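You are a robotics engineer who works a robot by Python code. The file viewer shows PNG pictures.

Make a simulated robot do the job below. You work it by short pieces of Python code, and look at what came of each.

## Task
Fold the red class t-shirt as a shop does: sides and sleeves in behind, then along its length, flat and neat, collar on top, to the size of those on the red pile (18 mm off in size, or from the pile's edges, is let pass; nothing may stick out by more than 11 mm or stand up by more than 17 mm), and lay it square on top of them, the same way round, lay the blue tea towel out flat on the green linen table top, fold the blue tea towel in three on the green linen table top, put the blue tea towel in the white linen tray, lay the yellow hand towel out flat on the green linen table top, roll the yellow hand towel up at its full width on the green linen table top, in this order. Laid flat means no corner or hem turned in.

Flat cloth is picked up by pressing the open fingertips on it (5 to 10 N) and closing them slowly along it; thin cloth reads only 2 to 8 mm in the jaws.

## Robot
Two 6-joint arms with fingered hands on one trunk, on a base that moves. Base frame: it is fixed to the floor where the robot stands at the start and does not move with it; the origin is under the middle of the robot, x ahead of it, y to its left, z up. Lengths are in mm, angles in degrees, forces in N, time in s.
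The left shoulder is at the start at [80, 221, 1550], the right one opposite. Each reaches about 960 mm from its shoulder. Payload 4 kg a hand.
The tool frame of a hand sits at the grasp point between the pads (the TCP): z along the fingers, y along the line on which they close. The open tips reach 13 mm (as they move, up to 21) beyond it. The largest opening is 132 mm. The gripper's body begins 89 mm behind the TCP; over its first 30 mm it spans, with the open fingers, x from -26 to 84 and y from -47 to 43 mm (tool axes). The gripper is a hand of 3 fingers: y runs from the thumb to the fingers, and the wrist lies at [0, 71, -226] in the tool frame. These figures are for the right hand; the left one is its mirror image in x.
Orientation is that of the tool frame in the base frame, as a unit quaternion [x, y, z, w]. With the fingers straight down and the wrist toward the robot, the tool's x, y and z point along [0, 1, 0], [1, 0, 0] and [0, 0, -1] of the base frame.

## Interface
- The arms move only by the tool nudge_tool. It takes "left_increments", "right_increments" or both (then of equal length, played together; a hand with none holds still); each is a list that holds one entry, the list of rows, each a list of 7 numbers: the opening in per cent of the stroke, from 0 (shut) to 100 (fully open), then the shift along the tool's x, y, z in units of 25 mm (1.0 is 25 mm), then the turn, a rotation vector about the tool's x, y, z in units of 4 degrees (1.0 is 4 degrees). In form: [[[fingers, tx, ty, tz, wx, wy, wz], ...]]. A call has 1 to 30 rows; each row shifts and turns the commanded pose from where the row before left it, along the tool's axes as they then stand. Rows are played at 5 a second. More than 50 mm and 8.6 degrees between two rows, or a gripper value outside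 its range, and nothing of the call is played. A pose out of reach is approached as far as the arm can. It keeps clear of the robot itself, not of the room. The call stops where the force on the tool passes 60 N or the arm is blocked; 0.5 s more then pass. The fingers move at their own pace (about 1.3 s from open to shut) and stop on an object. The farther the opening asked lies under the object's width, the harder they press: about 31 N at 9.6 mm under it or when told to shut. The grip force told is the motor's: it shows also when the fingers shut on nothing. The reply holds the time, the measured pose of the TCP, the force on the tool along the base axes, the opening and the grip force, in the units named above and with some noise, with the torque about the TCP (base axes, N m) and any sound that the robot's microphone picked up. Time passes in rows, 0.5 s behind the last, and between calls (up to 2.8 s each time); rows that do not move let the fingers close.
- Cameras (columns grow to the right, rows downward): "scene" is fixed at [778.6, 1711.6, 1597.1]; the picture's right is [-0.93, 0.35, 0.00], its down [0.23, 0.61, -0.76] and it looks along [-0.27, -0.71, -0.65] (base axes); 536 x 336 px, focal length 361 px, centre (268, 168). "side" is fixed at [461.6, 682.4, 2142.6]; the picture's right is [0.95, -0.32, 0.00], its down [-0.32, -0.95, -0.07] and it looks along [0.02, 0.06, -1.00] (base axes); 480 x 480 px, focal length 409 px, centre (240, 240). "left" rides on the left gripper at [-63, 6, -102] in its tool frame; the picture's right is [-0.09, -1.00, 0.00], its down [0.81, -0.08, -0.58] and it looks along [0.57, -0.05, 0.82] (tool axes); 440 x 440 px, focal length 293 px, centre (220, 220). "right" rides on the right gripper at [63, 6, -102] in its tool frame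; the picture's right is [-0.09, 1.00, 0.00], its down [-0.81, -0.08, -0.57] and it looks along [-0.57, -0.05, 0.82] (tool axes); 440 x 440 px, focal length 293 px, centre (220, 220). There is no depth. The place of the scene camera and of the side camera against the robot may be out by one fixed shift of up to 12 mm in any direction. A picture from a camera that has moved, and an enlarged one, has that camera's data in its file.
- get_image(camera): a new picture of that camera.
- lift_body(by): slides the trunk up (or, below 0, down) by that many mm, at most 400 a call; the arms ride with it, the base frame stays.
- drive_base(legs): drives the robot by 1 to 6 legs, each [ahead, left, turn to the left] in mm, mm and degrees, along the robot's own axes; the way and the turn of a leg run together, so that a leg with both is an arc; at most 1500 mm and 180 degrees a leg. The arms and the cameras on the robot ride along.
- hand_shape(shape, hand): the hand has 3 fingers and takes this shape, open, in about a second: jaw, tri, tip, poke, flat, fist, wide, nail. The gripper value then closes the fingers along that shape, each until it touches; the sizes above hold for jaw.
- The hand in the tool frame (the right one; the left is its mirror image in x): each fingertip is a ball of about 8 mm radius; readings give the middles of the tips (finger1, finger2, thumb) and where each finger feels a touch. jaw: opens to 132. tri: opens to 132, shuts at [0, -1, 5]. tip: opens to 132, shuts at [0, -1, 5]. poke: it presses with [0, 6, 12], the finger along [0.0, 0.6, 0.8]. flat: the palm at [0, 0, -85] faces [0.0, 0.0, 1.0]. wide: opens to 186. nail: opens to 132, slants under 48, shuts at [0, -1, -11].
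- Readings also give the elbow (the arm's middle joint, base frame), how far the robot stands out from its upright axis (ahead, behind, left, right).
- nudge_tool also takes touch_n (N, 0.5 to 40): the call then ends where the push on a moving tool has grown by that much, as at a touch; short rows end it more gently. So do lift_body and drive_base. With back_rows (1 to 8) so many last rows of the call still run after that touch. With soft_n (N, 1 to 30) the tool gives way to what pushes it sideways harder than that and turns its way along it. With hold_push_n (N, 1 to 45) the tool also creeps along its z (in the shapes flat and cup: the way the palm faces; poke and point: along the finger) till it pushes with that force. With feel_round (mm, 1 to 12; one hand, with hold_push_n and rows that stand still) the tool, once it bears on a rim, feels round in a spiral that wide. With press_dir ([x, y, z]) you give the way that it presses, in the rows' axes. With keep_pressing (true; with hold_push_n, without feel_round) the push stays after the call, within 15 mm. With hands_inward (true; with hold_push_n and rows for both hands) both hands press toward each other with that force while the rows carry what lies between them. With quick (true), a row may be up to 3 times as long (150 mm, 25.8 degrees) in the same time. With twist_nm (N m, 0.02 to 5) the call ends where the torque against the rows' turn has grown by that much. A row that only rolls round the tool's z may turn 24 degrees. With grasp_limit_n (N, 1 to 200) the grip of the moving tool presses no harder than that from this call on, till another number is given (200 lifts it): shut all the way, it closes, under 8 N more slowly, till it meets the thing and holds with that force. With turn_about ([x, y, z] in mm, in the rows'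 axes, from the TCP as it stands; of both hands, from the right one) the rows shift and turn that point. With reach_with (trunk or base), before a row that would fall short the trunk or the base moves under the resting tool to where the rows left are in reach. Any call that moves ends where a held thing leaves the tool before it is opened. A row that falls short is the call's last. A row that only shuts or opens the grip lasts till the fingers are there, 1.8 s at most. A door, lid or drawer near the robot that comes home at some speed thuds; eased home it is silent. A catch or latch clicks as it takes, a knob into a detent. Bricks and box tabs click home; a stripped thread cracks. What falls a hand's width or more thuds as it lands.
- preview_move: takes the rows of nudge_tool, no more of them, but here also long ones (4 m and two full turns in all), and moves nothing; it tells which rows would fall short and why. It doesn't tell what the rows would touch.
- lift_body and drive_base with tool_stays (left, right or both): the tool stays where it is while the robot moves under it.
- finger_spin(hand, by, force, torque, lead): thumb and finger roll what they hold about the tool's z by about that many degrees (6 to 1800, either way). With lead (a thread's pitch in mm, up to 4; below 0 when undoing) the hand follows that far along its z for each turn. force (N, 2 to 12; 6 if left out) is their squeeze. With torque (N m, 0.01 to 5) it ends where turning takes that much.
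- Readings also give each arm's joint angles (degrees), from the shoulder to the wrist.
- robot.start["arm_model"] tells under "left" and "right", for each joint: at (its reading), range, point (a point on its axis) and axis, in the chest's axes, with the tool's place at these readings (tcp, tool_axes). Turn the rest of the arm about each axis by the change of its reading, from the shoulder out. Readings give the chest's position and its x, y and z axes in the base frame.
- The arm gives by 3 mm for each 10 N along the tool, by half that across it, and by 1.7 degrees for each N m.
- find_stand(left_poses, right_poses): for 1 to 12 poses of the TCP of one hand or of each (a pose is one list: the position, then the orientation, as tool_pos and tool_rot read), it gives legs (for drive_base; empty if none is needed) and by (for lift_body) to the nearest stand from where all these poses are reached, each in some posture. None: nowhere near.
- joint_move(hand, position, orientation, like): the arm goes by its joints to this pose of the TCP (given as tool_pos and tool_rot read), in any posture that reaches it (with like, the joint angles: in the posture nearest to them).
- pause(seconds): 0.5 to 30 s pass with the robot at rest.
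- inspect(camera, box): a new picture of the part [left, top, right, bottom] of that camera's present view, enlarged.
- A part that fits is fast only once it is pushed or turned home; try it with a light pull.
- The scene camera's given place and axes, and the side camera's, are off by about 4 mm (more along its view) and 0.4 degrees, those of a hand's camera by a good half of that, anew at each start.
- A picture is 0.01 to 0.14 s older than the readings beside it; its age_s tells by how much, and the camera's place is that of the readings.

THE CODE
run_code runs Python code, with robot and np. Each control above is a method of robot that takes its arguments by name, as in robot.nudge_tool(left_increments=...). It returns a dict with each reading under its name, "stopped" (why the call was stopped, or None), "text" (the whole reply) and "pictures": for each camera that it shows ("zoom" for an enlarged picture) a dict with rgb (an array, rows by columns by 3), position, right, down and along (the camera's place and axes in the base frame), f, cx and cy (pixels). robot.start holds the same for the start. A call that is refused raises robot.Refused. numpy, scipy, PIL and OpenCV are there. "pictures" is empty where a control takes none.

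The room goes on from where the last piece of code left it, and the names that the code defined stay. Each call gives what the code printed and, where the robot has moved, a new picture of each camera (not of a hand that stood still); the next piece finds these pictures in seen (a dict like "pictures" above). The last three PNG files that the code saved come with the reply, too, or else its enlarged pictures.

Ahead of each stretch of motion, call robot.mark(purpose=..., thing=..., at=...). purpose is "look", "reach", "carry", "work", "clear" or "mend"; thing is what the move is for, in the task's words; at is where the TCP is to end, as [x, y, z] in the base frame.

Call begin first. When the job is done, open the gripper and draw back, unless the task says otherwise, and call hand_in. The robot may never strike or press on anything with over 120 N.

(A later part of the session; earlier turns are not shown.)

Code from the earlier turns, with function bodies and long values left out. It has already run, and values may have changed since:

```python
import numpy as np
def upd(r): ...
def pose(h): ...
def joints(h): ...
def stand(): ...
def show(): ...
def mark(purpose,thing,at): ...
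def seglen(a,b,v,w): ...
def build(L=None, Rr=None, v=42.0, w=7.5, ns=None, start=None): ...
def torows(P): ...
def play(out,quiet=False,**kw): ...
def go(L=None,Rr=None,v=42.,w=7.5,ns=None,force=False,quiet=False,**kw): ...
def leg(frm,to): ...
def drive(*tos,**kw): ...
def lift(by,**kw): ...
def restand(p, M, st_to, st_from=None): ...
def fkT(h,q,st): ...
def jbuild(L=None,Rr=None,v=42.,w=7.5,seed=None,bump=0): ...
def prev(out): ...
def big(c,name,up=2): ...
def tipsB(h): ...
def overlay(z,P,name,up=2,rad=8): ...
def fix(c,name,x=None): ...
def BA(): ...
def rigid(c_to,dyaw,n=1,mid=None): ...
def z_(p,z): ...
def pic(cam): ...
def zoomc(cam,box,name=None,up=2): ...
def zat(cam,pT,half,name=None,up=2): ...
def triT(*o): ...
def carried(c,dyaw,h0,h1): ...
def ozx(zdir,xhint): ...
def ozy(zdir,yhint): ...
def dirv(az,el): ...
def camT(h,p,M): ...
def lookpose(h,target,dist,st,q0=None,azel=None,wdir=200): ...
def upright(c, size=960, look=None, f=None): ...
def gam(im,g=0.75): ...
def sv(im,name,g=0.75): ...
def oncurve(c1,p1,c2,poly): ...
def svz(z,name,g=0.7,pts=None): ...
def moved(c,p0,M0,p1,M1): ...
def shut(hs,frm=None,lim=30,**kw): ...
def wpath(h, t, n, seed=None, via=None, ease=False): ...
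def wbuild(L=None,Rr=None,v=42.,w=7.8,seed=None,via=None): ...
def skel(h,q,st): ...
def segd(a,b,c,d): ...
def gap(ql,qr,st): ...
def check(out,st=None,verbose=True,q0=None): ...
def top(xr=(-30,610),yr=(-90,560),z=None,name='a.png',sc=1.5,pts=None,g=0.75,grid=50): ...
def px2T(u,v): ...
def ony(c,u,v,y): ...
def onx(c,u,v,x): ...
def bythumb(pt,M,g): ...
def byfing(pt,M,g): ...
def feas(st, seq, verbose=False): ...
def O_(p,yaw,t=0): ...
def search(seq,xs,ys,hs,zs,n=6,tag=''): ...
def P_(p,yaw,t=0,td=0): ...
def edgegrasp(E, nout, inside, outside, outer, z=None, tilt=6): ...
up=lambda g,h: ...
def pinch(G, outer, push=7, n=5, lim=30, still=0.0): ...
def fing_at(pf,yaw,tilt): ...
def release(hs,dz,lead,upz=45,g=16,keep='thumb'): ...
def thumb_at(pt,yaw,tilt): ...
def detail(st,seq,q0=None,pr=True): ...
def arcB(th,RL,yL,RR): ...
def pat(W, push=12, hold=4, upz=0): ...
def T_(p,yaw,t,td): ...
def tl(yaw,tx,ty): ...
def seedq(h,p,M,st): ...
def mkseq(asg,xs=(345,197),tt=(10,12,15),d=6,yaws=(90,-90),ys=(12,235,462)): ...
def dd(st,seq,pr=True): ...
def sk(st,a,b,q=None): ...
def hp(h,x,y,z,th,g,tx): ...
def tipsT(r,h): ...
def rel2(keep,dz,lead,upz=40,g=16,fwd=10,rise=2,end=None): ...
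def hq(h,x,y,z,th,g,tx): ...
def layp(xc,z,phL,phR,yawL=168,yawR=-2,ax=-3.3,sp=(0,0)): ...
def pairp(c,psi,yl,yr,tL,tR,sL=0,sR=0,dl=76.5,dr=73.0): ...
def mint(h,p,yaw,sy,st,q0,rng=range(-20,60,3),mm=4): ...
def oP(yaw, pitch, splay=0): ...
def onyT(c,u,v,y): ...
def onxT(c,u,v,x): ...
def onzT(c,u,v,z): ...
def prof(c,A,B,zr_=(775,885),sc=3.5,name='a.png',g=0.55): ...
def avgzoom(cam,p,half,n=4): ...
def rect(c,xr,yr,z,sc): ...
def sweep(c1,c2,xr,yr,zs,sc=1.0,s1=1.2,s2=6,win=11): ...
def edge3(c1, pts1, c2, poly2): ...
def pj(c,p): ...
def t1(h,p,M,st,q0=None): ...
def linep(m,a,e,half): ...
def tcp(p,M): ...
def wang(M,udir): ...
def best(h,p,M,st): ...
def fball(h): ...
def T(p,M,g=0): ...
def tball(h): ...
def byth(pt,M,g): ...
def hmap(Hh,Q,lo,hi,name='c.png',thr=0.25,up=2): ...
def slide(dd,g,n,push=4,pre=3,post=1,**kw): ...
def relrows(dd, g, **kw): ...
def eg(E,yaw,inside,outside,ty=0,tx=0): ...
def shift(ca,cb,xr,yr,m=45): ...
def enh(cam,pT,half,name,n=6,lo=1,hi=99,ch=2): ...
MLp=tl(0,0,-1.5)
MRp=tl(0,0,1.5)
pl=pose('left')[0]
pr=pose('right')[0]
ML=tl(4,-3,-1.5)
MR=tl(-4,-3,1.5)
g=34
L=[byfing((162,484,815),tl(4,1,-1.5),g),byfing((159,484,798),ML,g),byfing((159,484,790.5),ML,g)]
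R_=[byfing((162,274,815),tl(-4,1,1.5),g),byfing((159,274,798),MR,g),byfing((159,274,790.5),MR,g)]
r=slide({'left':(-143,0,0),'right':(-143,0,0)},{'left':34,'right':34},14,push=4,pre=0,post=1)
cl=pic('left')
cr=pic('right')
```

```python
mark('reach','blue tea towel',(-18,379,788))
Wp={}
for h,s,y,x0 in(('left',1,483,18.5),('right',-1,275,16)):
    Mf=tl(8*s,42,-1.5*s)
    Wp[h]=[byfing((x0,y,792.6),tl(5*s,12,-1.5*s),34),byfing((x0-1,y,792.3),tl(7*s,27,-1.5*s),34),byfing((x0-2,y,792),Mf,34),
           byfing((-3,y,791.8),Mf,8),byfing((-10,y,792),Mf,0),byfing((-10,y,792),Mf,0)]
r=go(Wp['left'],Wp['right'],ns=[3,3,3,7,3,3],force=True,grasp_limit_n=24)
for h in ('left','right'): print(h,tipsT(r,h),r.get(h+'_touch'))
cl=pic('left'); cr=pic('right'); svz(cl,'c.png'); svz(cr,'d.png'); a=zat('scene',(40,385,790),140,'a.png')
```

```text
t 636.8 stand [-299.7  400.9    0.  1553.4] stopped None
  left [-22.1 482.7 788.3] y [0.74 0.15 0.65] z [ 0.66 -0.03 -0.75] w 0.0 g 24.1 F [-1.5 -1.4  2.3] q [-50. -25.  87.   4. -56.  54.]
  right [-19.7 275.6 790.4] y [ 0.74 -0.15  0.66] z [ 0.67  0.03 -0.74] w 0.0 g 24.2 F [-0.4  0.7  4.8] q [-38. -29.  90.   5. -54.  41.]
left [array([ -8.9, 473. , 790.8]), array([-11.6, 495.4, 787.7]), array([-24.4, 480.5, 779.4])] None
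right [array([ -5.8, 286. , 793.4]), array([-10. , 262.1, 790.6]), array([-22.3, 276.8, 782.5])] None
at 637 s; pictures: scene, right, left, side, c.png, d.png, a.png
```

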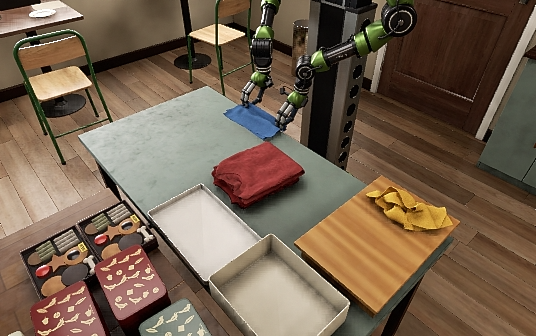

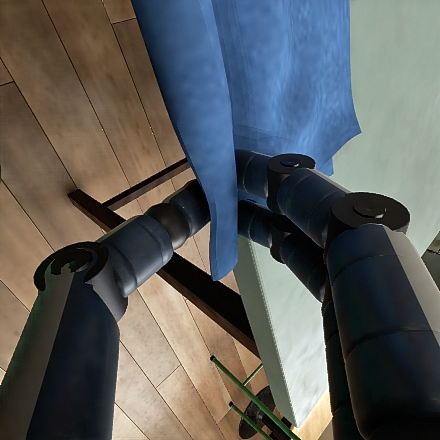

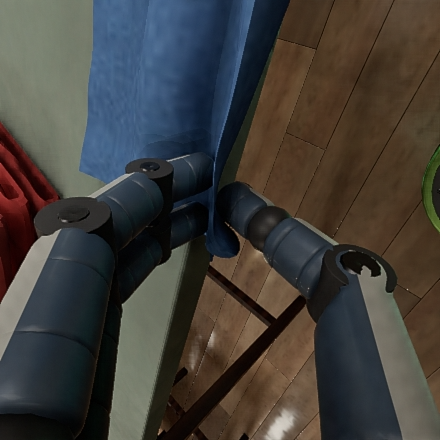

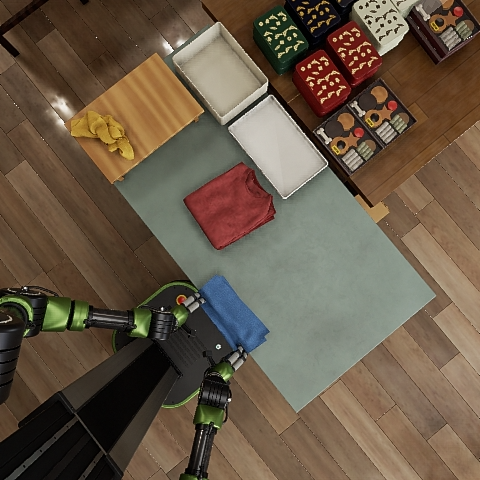

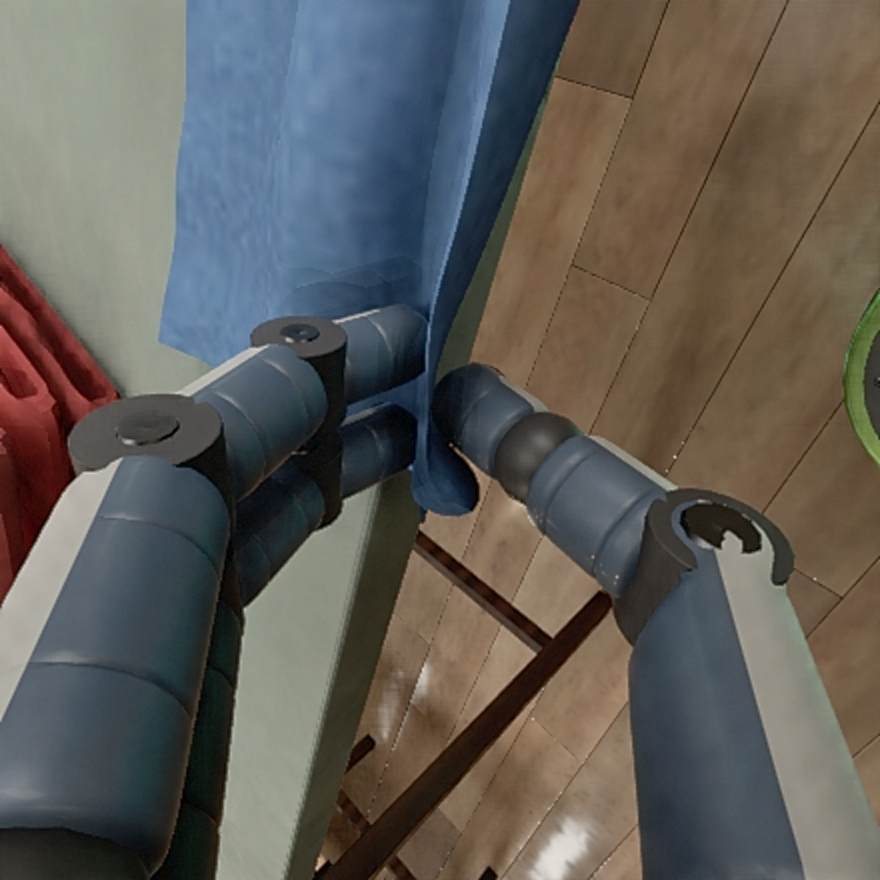

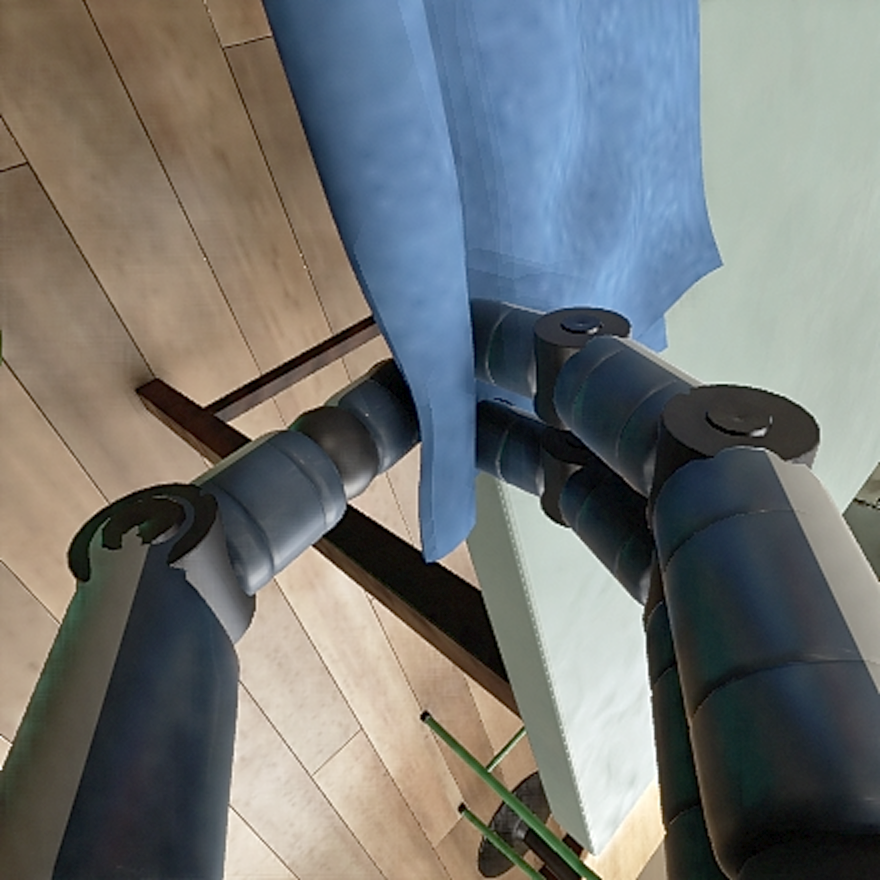

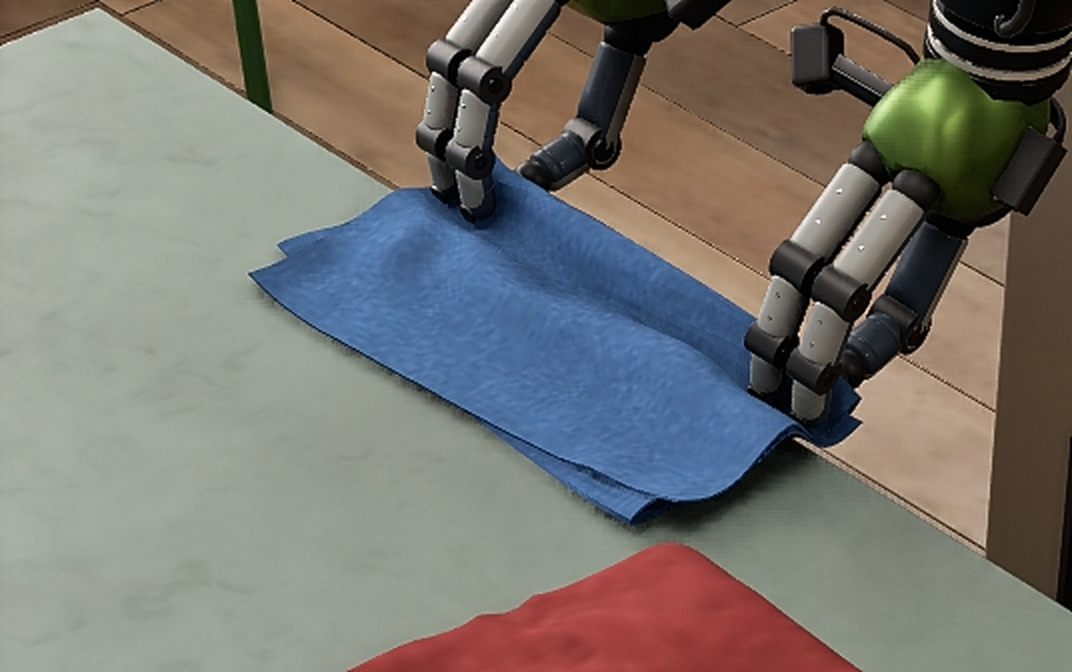

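```python
b=zat('side',(500,716,790),190,'b.png'); a=zat('scene',(500,716,790),150,'a.png')
q0={h:np.array(joints(h),float) for h in('left','right')}
for cz in (1490,1520,1553):
    s=(-170,716,0,cz); o=[]
    for x,z,tx in [(280,1010,42),(450,1000,45),(560,915,42),(510,850,33),(462,805,20),(462,805,26)]:
        k=sk(s,T((x,820,z),tl(8,tx,-2))[:2],T((x,612,z),tl(-8,tx,2))[:2],q0)
        o.append((max(k[0][0][1],k[0][1][1]),min(k[0][0][2],k[0][1][2]),k[1][0]))
    print(cz,o)
```

```text
1490 [(0, 4, 39), (0, 11, 39), (0, 30, 39), (0, 29, 39), (0, 27, 39), (0, 29, 39)]
1520 [(0, 10, 39), (0, 16, 39), (0, 36, 39), (0, 37, 39), (3, 10, 40), (0, 32, 39)]
1553 [(0, 15, 39), (0, 21, 39), (0, 40, 39), (0, 20, 39), (20, 10, 45), (8, 10, 41)]
at 637 s; pictures: b.png, a.png
```

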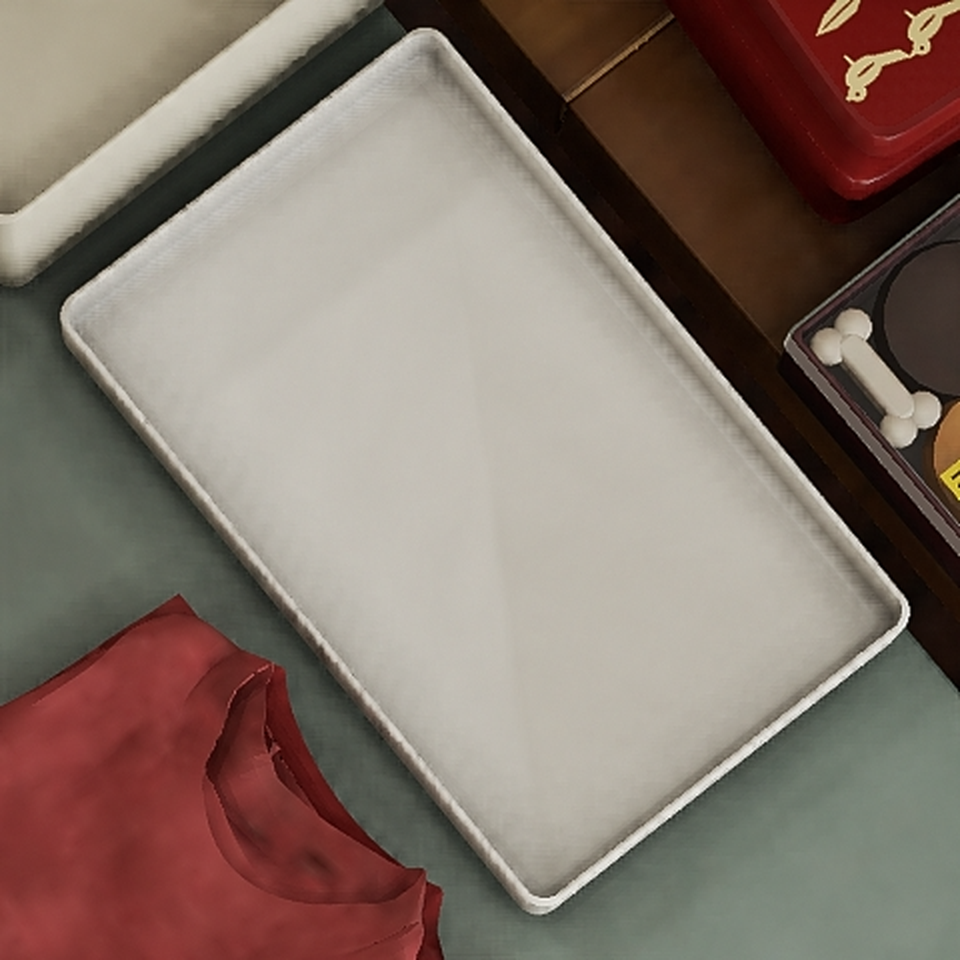

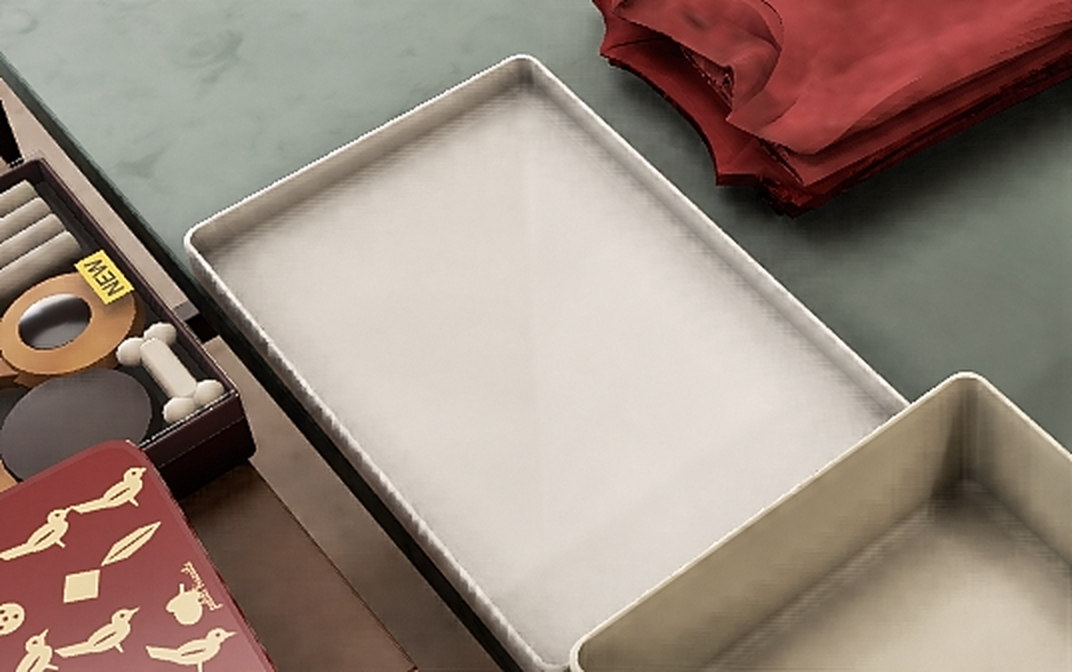

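```python
for nm,uv in [('near',(100,370)),('near',(500,865)),('far',(470,72)),('far',(880,575)),('left',(150,238)),('left',(380,60)),('right',(600,866)),('right',(860,656))]: print(nm,onzT(b,*uv,804))
print('pile',onzT(b,425,870,845),onzT(b,350,830,845),onzT(b,270,665,845),onzT(b,180,597,835),onzT(b,442,890,825))
print(triT((b,425,870),(a,618,18)),triT((b,270,665),(a,732,120)),triT((b,180,597),(a,790,215)))
```

```text
near [408.  843.4 804. ]
near [406.4 592.6 804. ]
far [597.1 845.5 804. ]
far [594.7 588.3 804. ]
left [456.5 872.4 804. ]
left [572.4 871.6 804. ]
right [436.5 567.9 804. ]
right [568.2 568.4 804. ]
pile [375.3 605.5 845. ] [362.9 635.1 845. ] [379.  703.1 845. ] [370.5 746.9 835. ] [379.  597.3 825. ]
(array([375.8, 607.2, 835.6]), [1.4, 1.4]) (array([379.2, 704.4, 840.1]), [0.8, 0.8]) (array([377.3, 749.6, 811.1]), [3.5, 3.5])
at 637 s; pictures: none, as the robot has not moved
```

```python
mark('carry','blue tea towel',(470,720,808))
pl,Ml=pose('left'); pr,Mr=pose('right')
W=[(-14,810,42),(15,855,41),(55,900,40),(85,950,41),(110,1010,43)]
r=go([T((x,483,z),tl(8,tx,-2),0) for x,z,tx in W],[T((x,276,z),tl(-8,tx,2),0) for x,z,tx in W],v=[12,18,20,24,26],force=True)
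a=zat('scene',(120,385,940),170,'a.png')
```

```text
t 641.0 stand [-299.7  400.9    0.  1553. ] stopped None
  left [ 107.7  483.9 1015.6] y [0.72 0.15 0.67] z [ 0.68 -0.03 -0.73] w 0.0 g 24.1 F [-0.2  0.1  0.3] q [-28. -19. 122.   4. -97.  34.]
  right [ 107.7  277.5 1010.4] y [ 0.73 -0.15  0.67] z [ 0.68  0.03 -0.73] w 0.0 g 23.8 F [-0.4  0.6  0.3] q [-20. -22. 124.   5. -96.  26.]
at 641 s; pictures: scene, right, left, side, a.png
```

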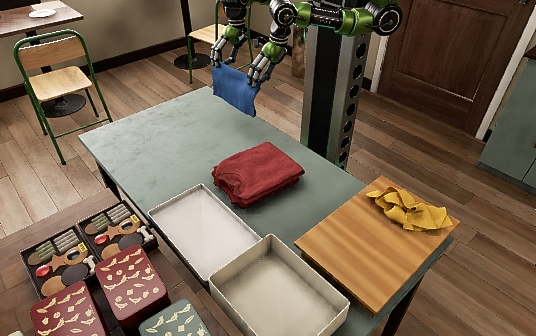

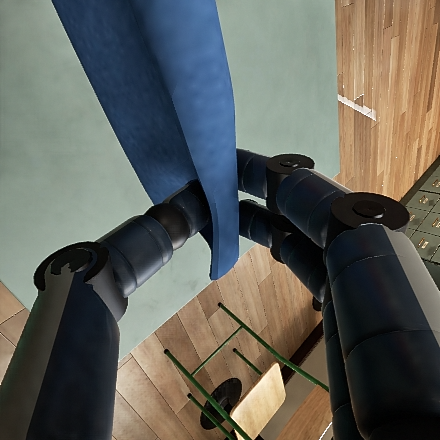

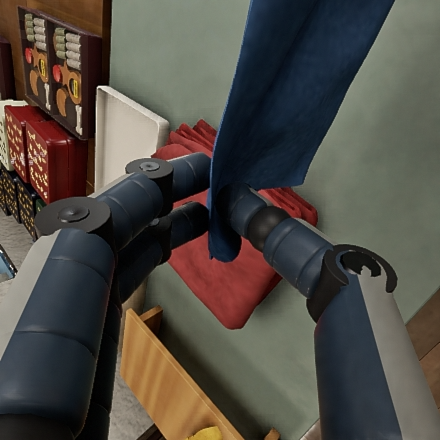

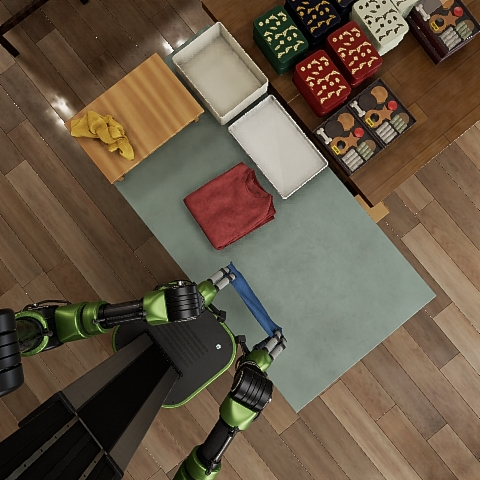

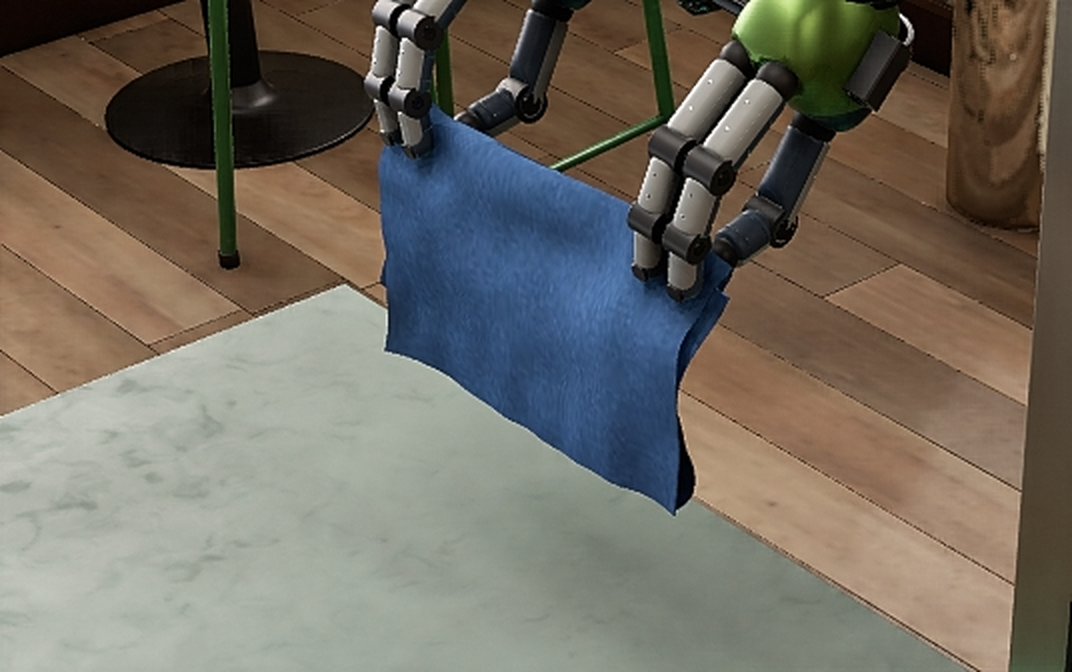

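```python
b=zat('side',(120,385,940),150,'b.png')
print('hemL',onyT(a,675,514,508),'foldL',onyT(a,692,490,508),'hemR',onyT(a,386,350,258),'foldR',onyT(a,382,280,256),'noseL',onyT(a,728,262,508),'noseR',onyT(a,436,108,250))
q0={h:np.array(joints(h),float) for h in('left','right')}
for cz in (1430,1450,1465):
    s=(-170,720,0,cz); o=[]
    for x,z,tx in [(555,910,43),(530,870,35),(495,830,22),(471,803,10),(471,803,14),(450,830,8),(440,900,25)]:
        k=sk(s,T((x,824,z),tl(8,tx,-2))[:2],T((x,617,z),tl(-8,tx,2))[:2],q0)
        o.append((max(k[0][0][1],k[0][1][1]),min(k[0][0][2],k[0][1][2]),k[1][0]))
    print(cz,o)
```

```text
hemL [137.1 508.  903.6] foldL [126.  508.  912.5] hemR [133.9 258.  886.7] foldR [130.1 256.  926.6] noseL [ 100.6  508.  1025. ] noseR [  81.4  250.  1006.8]
1430 [(0, 21, 38), (0, 18, 38), (0, 13, 38), (0, 14, 38), (0, 13, 38), (0, 2, 38), (7, 0, 37)]
1450 [(0, 24, 38), (0, 22, 38), (0, 17, 38), (2, 10, 39), (0, 18, 38), (0, 7, 38), (0, 1, 38)]
1465 [(0, 27, 38), (0, 24, 38), (0, 21, 38), (8, 10, 40), (0, 20, 38), (0, 11, 38), (0, 3, 38)]
at 642 s; pictures: b.png
```

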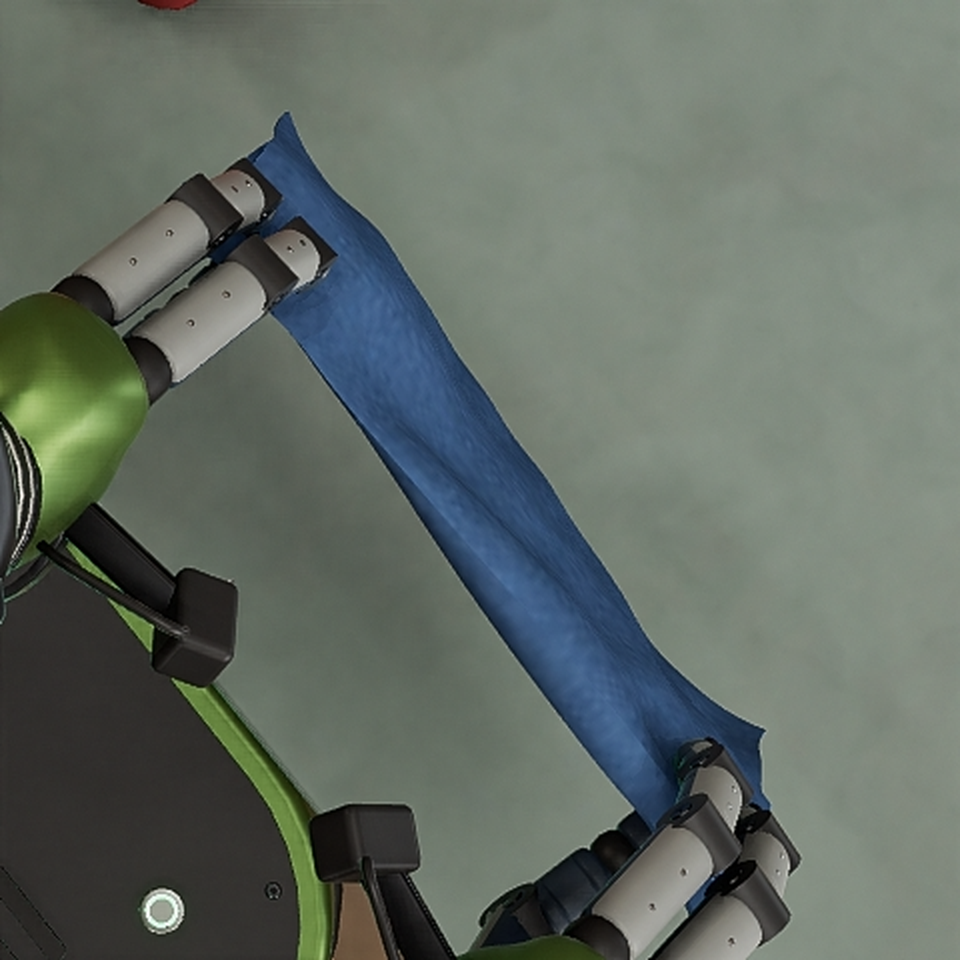

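```python
print(triT((b,288,112),(a,675,514)),triT((b,764,730),(a,386,350)))
r=drive((-170,720,0))
st=stand(); print(st)
r=go([T((400,823.5,1012),tl(8,44,-2),0),T((545,823.5,1010),tl(8,43,-2),0)],[T((400,616.5,1012),tl(-8,44,2),0),T((545,616.5,1010),tl(-8,43,2),0)],v=[30,24],force=True,quiet=True)
r=lift(1460-stand()[3])
a=zat('scene',(530,720,840),150,'a.png'); b=zat('side',(520,720,820),190,'b.png')
```

```text
(array([143.4, 515.1, 909.7]), [0.4, 0.4]) (array([137.9, 262.7, 890.2]), [1.0, 1.0])
t 644.4 stand [-1.7160e+02  7.1250e+02  3.0000e-01  1.5542e+03] stopped None
  left [ 234.3  798.7 1016.5] y [0.72 0.15 0.67] z [ 0.68 -0.02 -0.73] w 0.0 g 24.2 F [ 0.4 -0.8 -0.5] q [-28. -19. 122.   4. -97.  34.]
  right [ 234.6  592.1 1009.8] y [ 0.73 -0.15  0.67] z [ 0.68  0.03 -0.73] w 0.0 g 24.1 F [-0.4  0.   0. ] q [-20. -22. 124.   5. -96.  26.]
(np.float64(-171.60398532841833), np.float64(712.5031313751567), np.float64(0.3000000000000007), 1554.2)
t 650.9 stand [-1.7150e+02  7.1290e+02  3.0000e-01  1.4604e+03] stopped None
  left [543.2 826.9 917.5] y [0.73 0.16 0.67] z [ 0.68 -0.03 -0.73] w 0.0 g 24.0 F [ 0.4 -0.7 -0.4] q [-10.  25.  70.   7. -91.  16.]
  right [542.8 619.  919.5] y [ 0.73 -0.15  0.67] z [ 0.68  0.03 -0.73] w 0.0 g 24.4 F [ 0.2  0.9 -0.3] q [-11.  25.  70.   6. -91.  17.]
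at 651 s; pictures: scene, right, left, side, a.png, b.png
```

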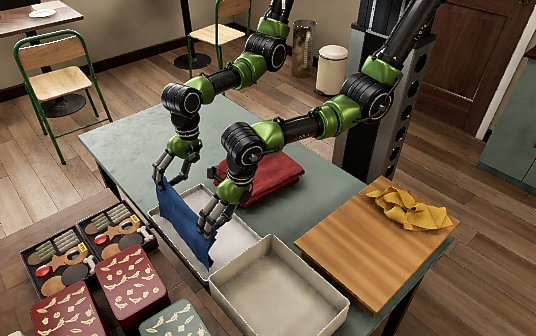

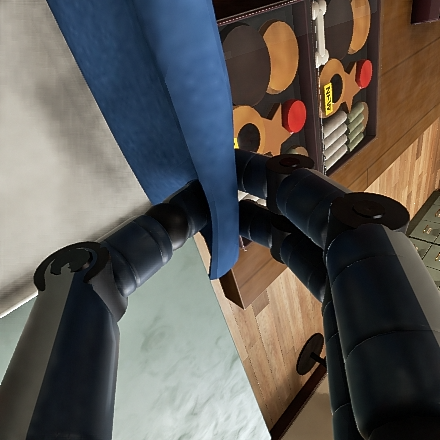

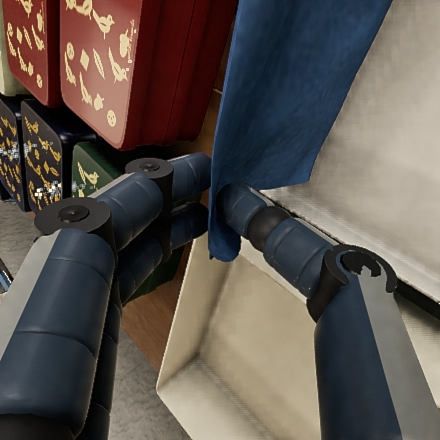

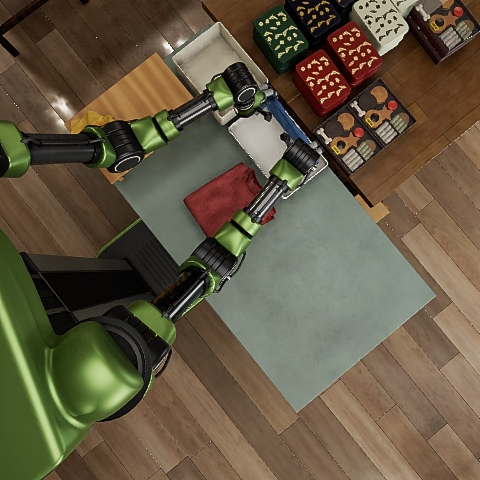

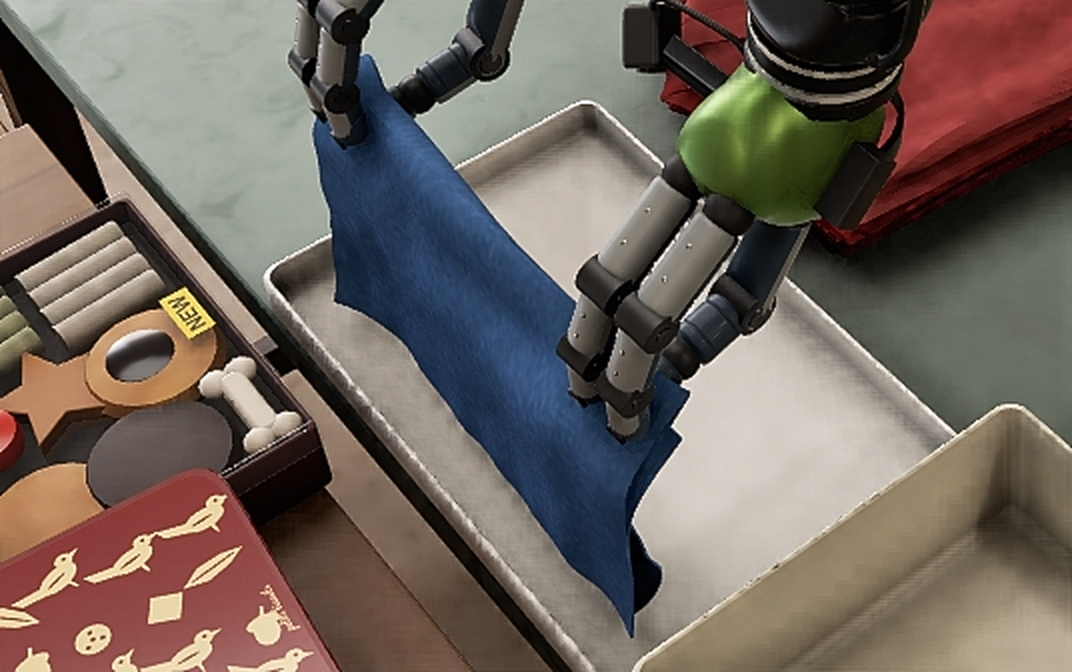

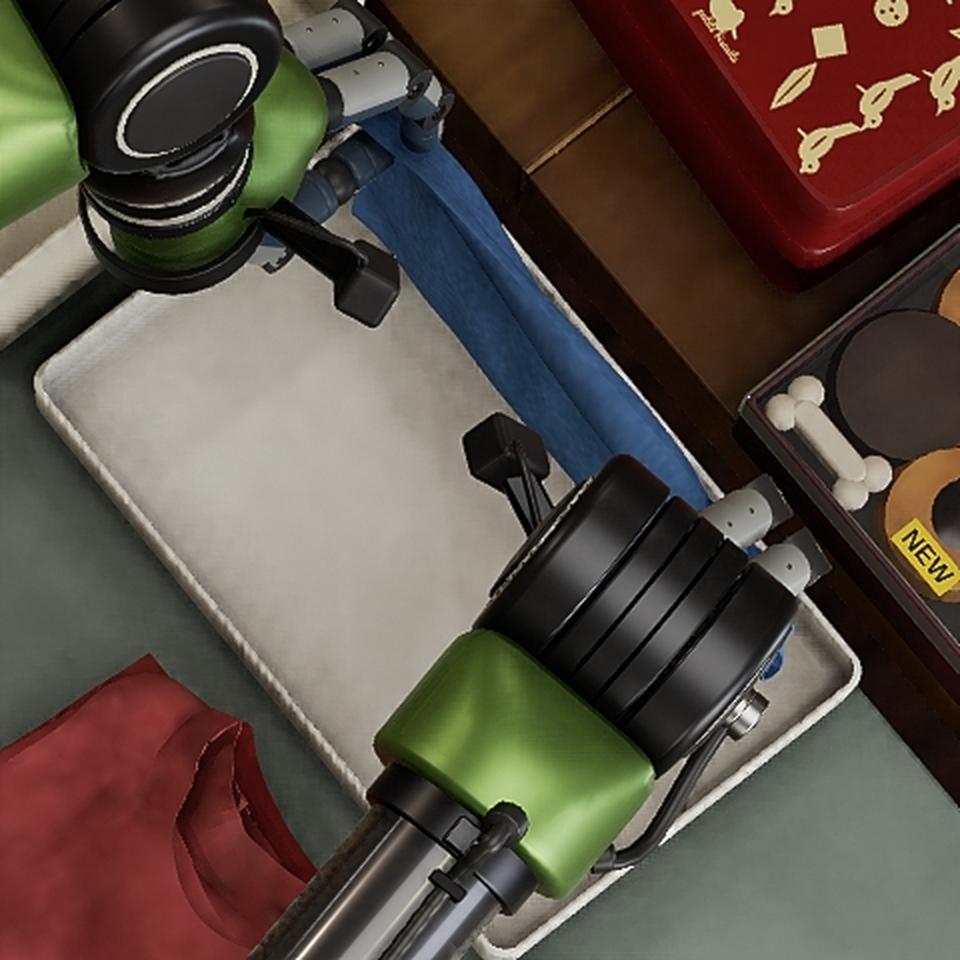

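```python
W=[(553,903,43),(545,885,40),(528,862,34),(505,835,25),(484,815,18),(467,804,14)]
r=go([T((x,821.5,z-2),tl(8,tx,-2),0) for x,z,tx in W],[T((x,614.5,z),tl(-8,tx,2),0) for x,z,tx in W],v=11,w=4,force=True)
a=zat('scene',(500,720,800),140,'a.png'); cl=pic('left'); cr=pic('right'); svz(cl,'c.png'); svz(cr,'d.png')
```

```text
t 654.8 stand [-1.7150e+02  7.1290e+02  3.0000e-01  1.4616e+03] stopped None
  left [467.  821.3 806.8] y [0.96 0.14 0.23] z [ 0.24 -0.03 -0.97] w 0.0 g 24.3 F [ 0.6 -1.8 -0.5] q [-10.  40.  29.  11. -94.  15.]
  right [467.9 613.  808.8] y [ 0.96 -0.14  0.23] z [ 0.24  0.03 -0.97] w 0.0 g 24.1 F [-0.6  1.9  0.6] q [-10.  39.  32.  11. -95.  15.]
at 655 s; pictures: scene, right, left, side, a.png, c.png, d.png
```

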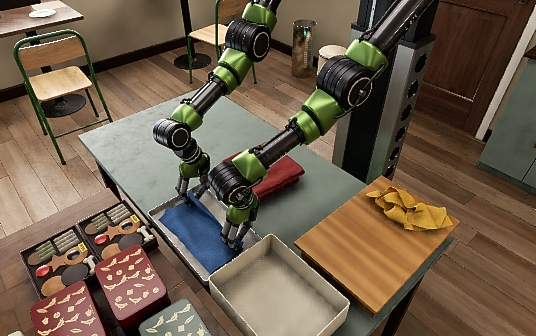

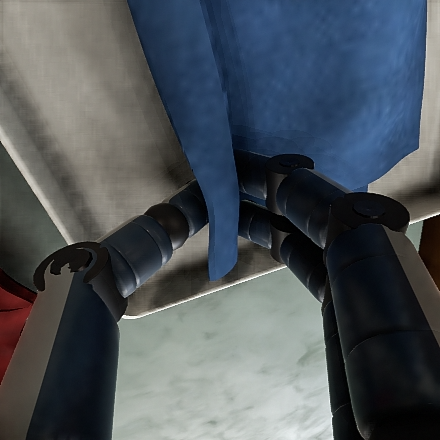

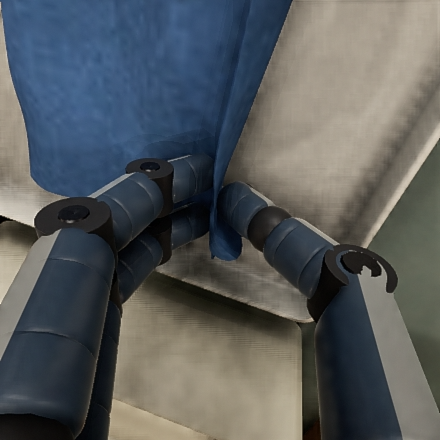

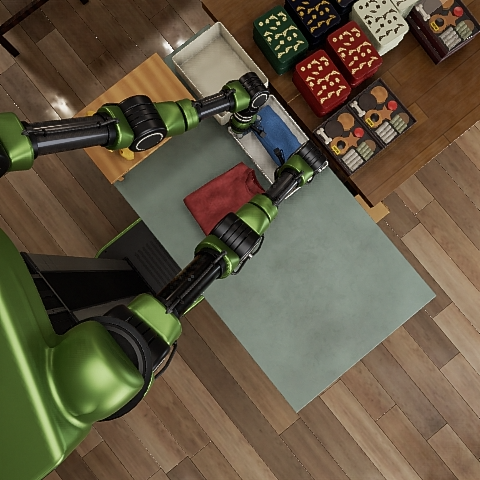

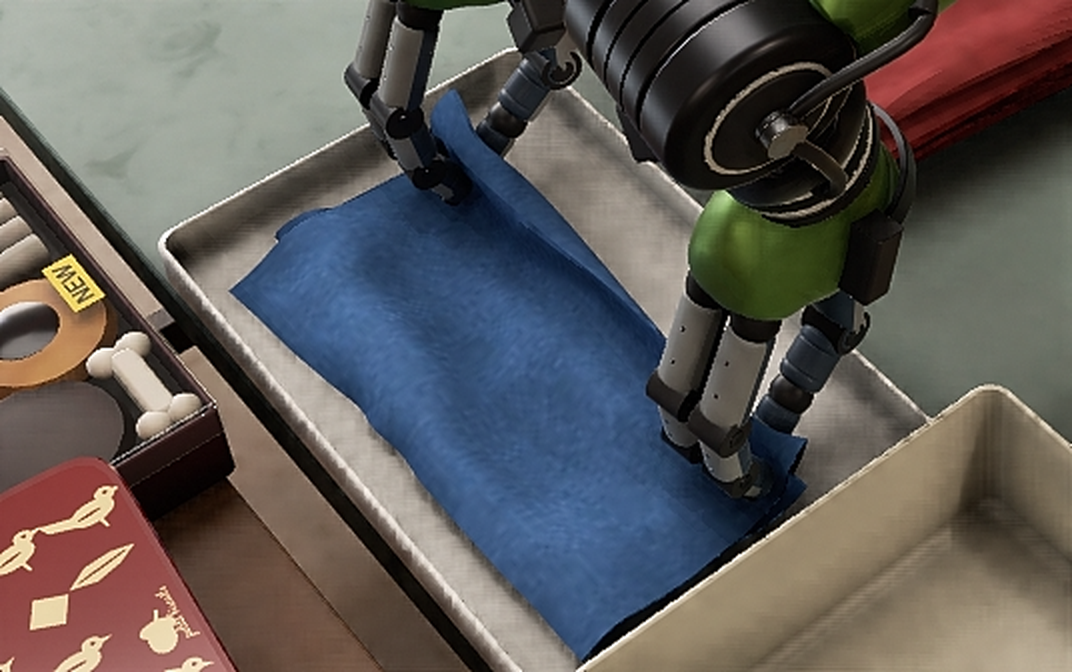

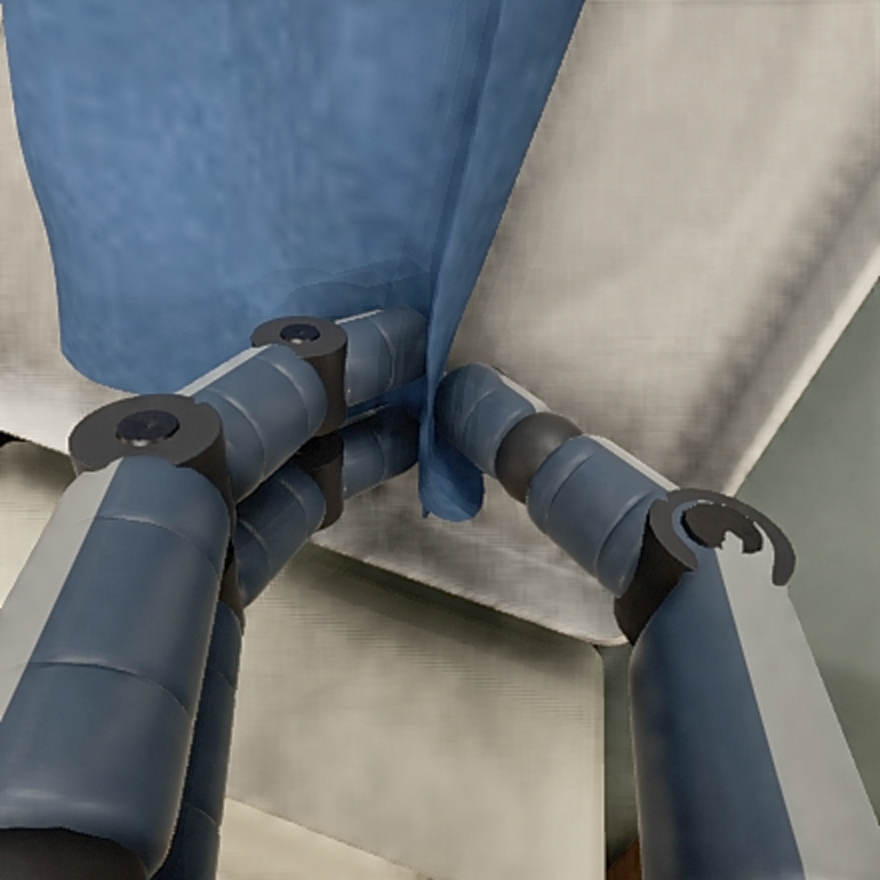

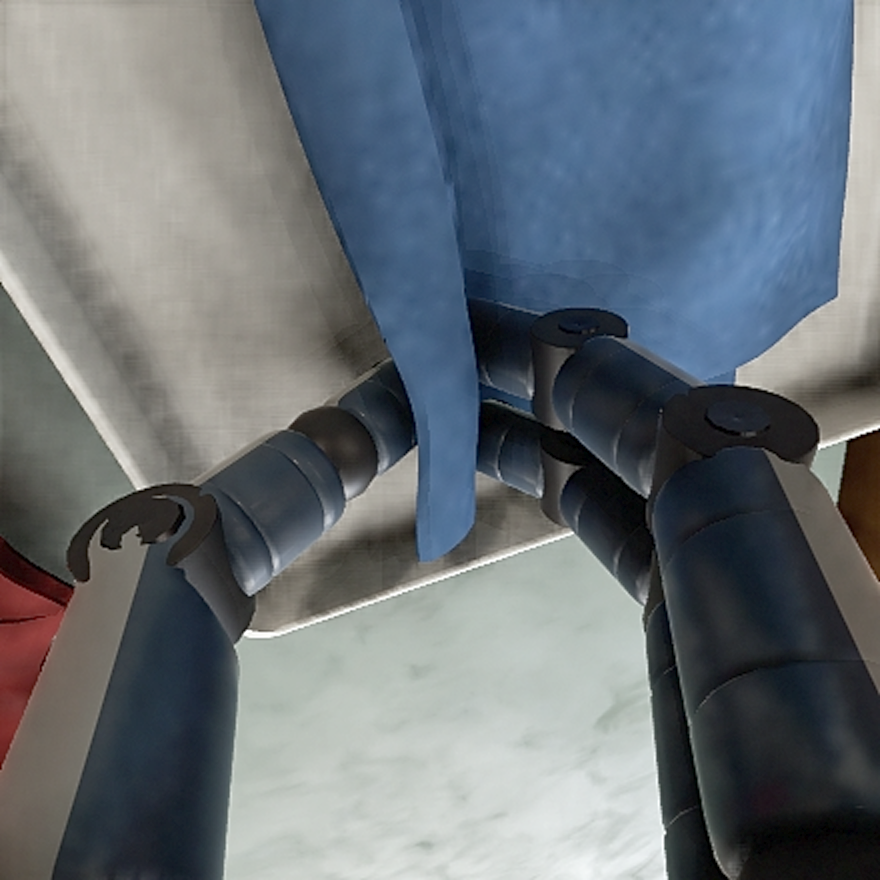

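```python
print(onzT(a,229,291,787),onzT(a,582,660,788),onzT(a,400,452,787))
mark('clear','blue tea towel',(450,720,890))
Wp={}
for h,s,y in(('left',1,820.5),('right',-1,615.5)):
    M=tl(8*s,13,-2*s); M2=tl(8*s,11,-2*s)
    Wp[h]=[bythumb((446,y-1*s,803),M,11),bythumb((431,y-3*s,811),M2,20),bythumb((425,y-4*s,824),M2,20),bythumb((430,y-2*s,860),tl(8*s,20,-2*s),22),bythumb((420,y+4*s,900),tl(8*s,32,-3*s),24)]
r=go(Wp['left'],Wp['right'],v=[10,8,8,16,20],ns=[3,3,0,0,0],force=True)
a=zat('scene',(500,720,800),140,'a.png'); b=zat('side',(500,720,790),180,'b.png')
```

```text
[579.5 597.3 787. ] [570.  850.6 788. ] [569.7 720.9 787. ]
t 658.9 stand [-1.7150e+02  7.1290e+02  3.0000e-01  1.4602e+03] stopped None
  left [437.8 828.9 914.9] y [0.84 0.15 0.52] z [ 0.53 -0.05 -0.85] w 31.0 g 0.0 F [ 0.1  0.5 -0.8] q [ -11.   15.   87.   10. -109.   18.]
  right [434.3 609.9 916.2] y [ 0.84 -0.15  0.52] z [ 0.53  0.05 -0.85] w 30.6 g 0.0 F [ 0.  -0.9 -0.4] q [ -11.   14.   88.   10. -109.   19.]
at 659 s; pictures: scene, right, left, side, a.png, b.png
```

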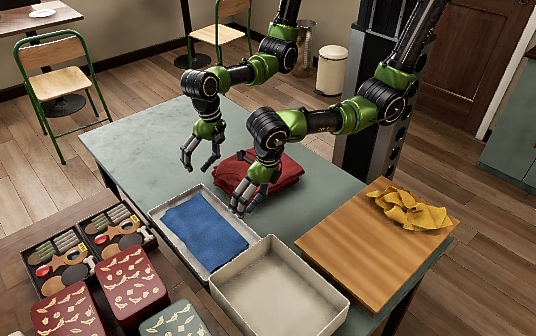

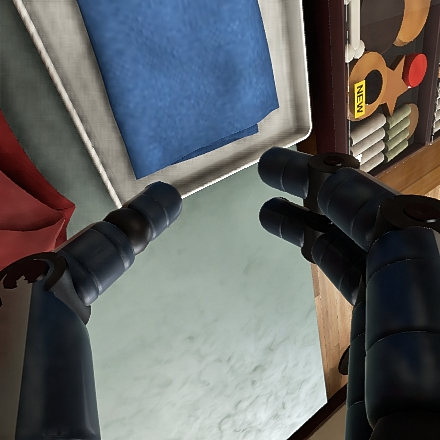

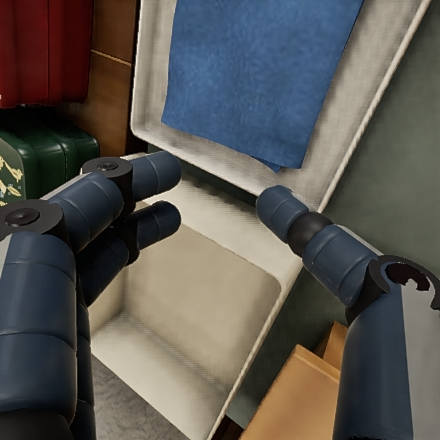

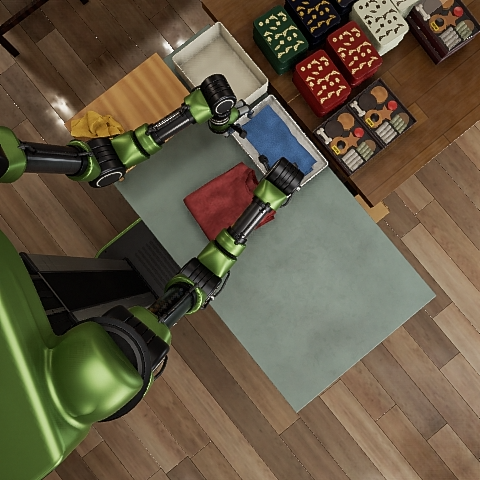

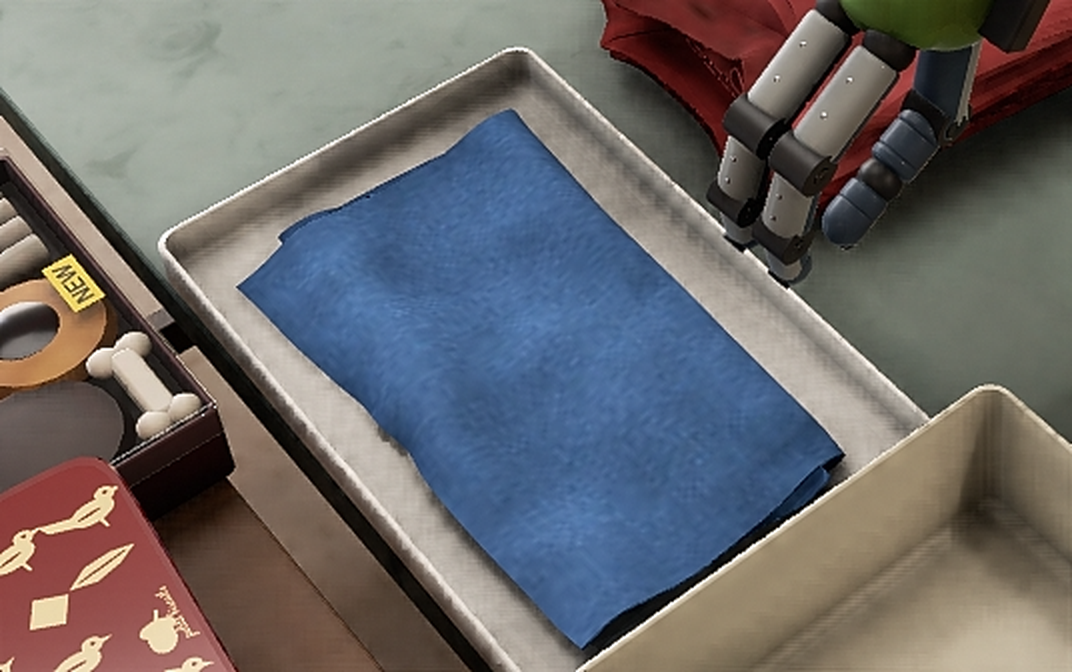

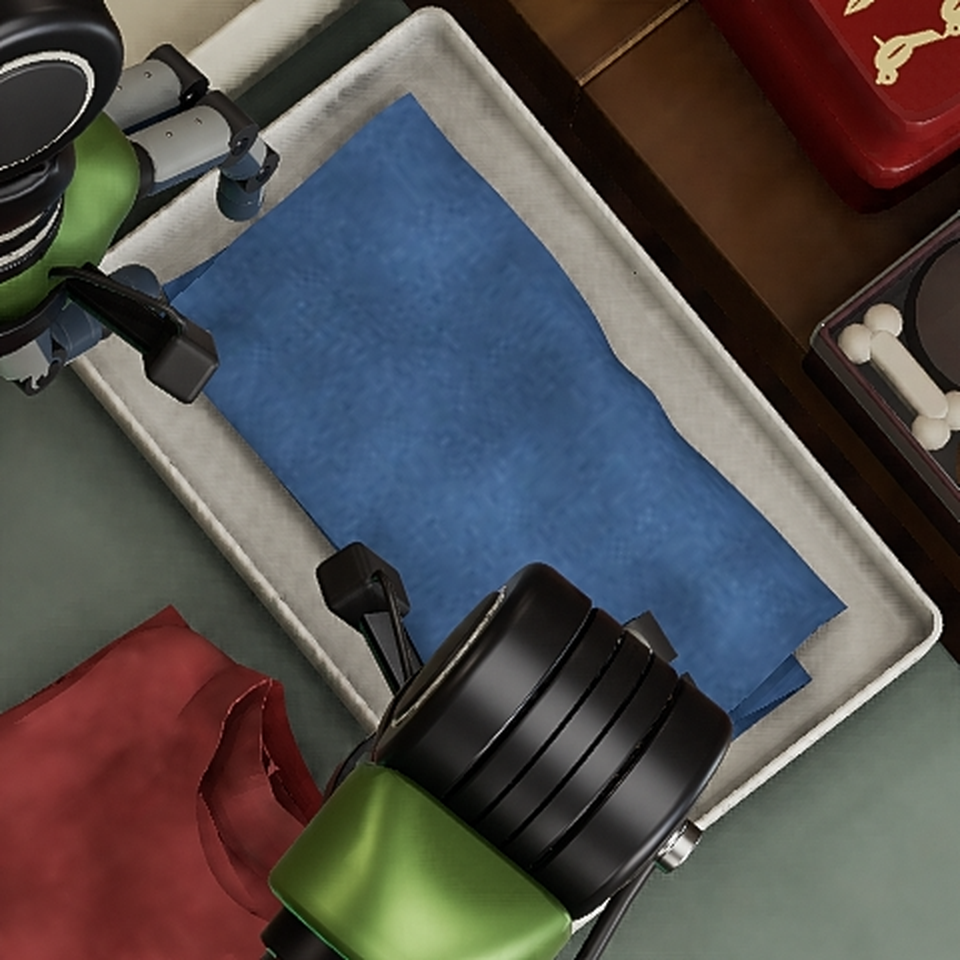

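```python
a=enh('scene',(65,1080,865),95,'a.png',n=5,ch=0); b=zat('side',(65,1080,865),150,'b.png')
```

```text
at 659 s; pictures: a.png, b.png
```

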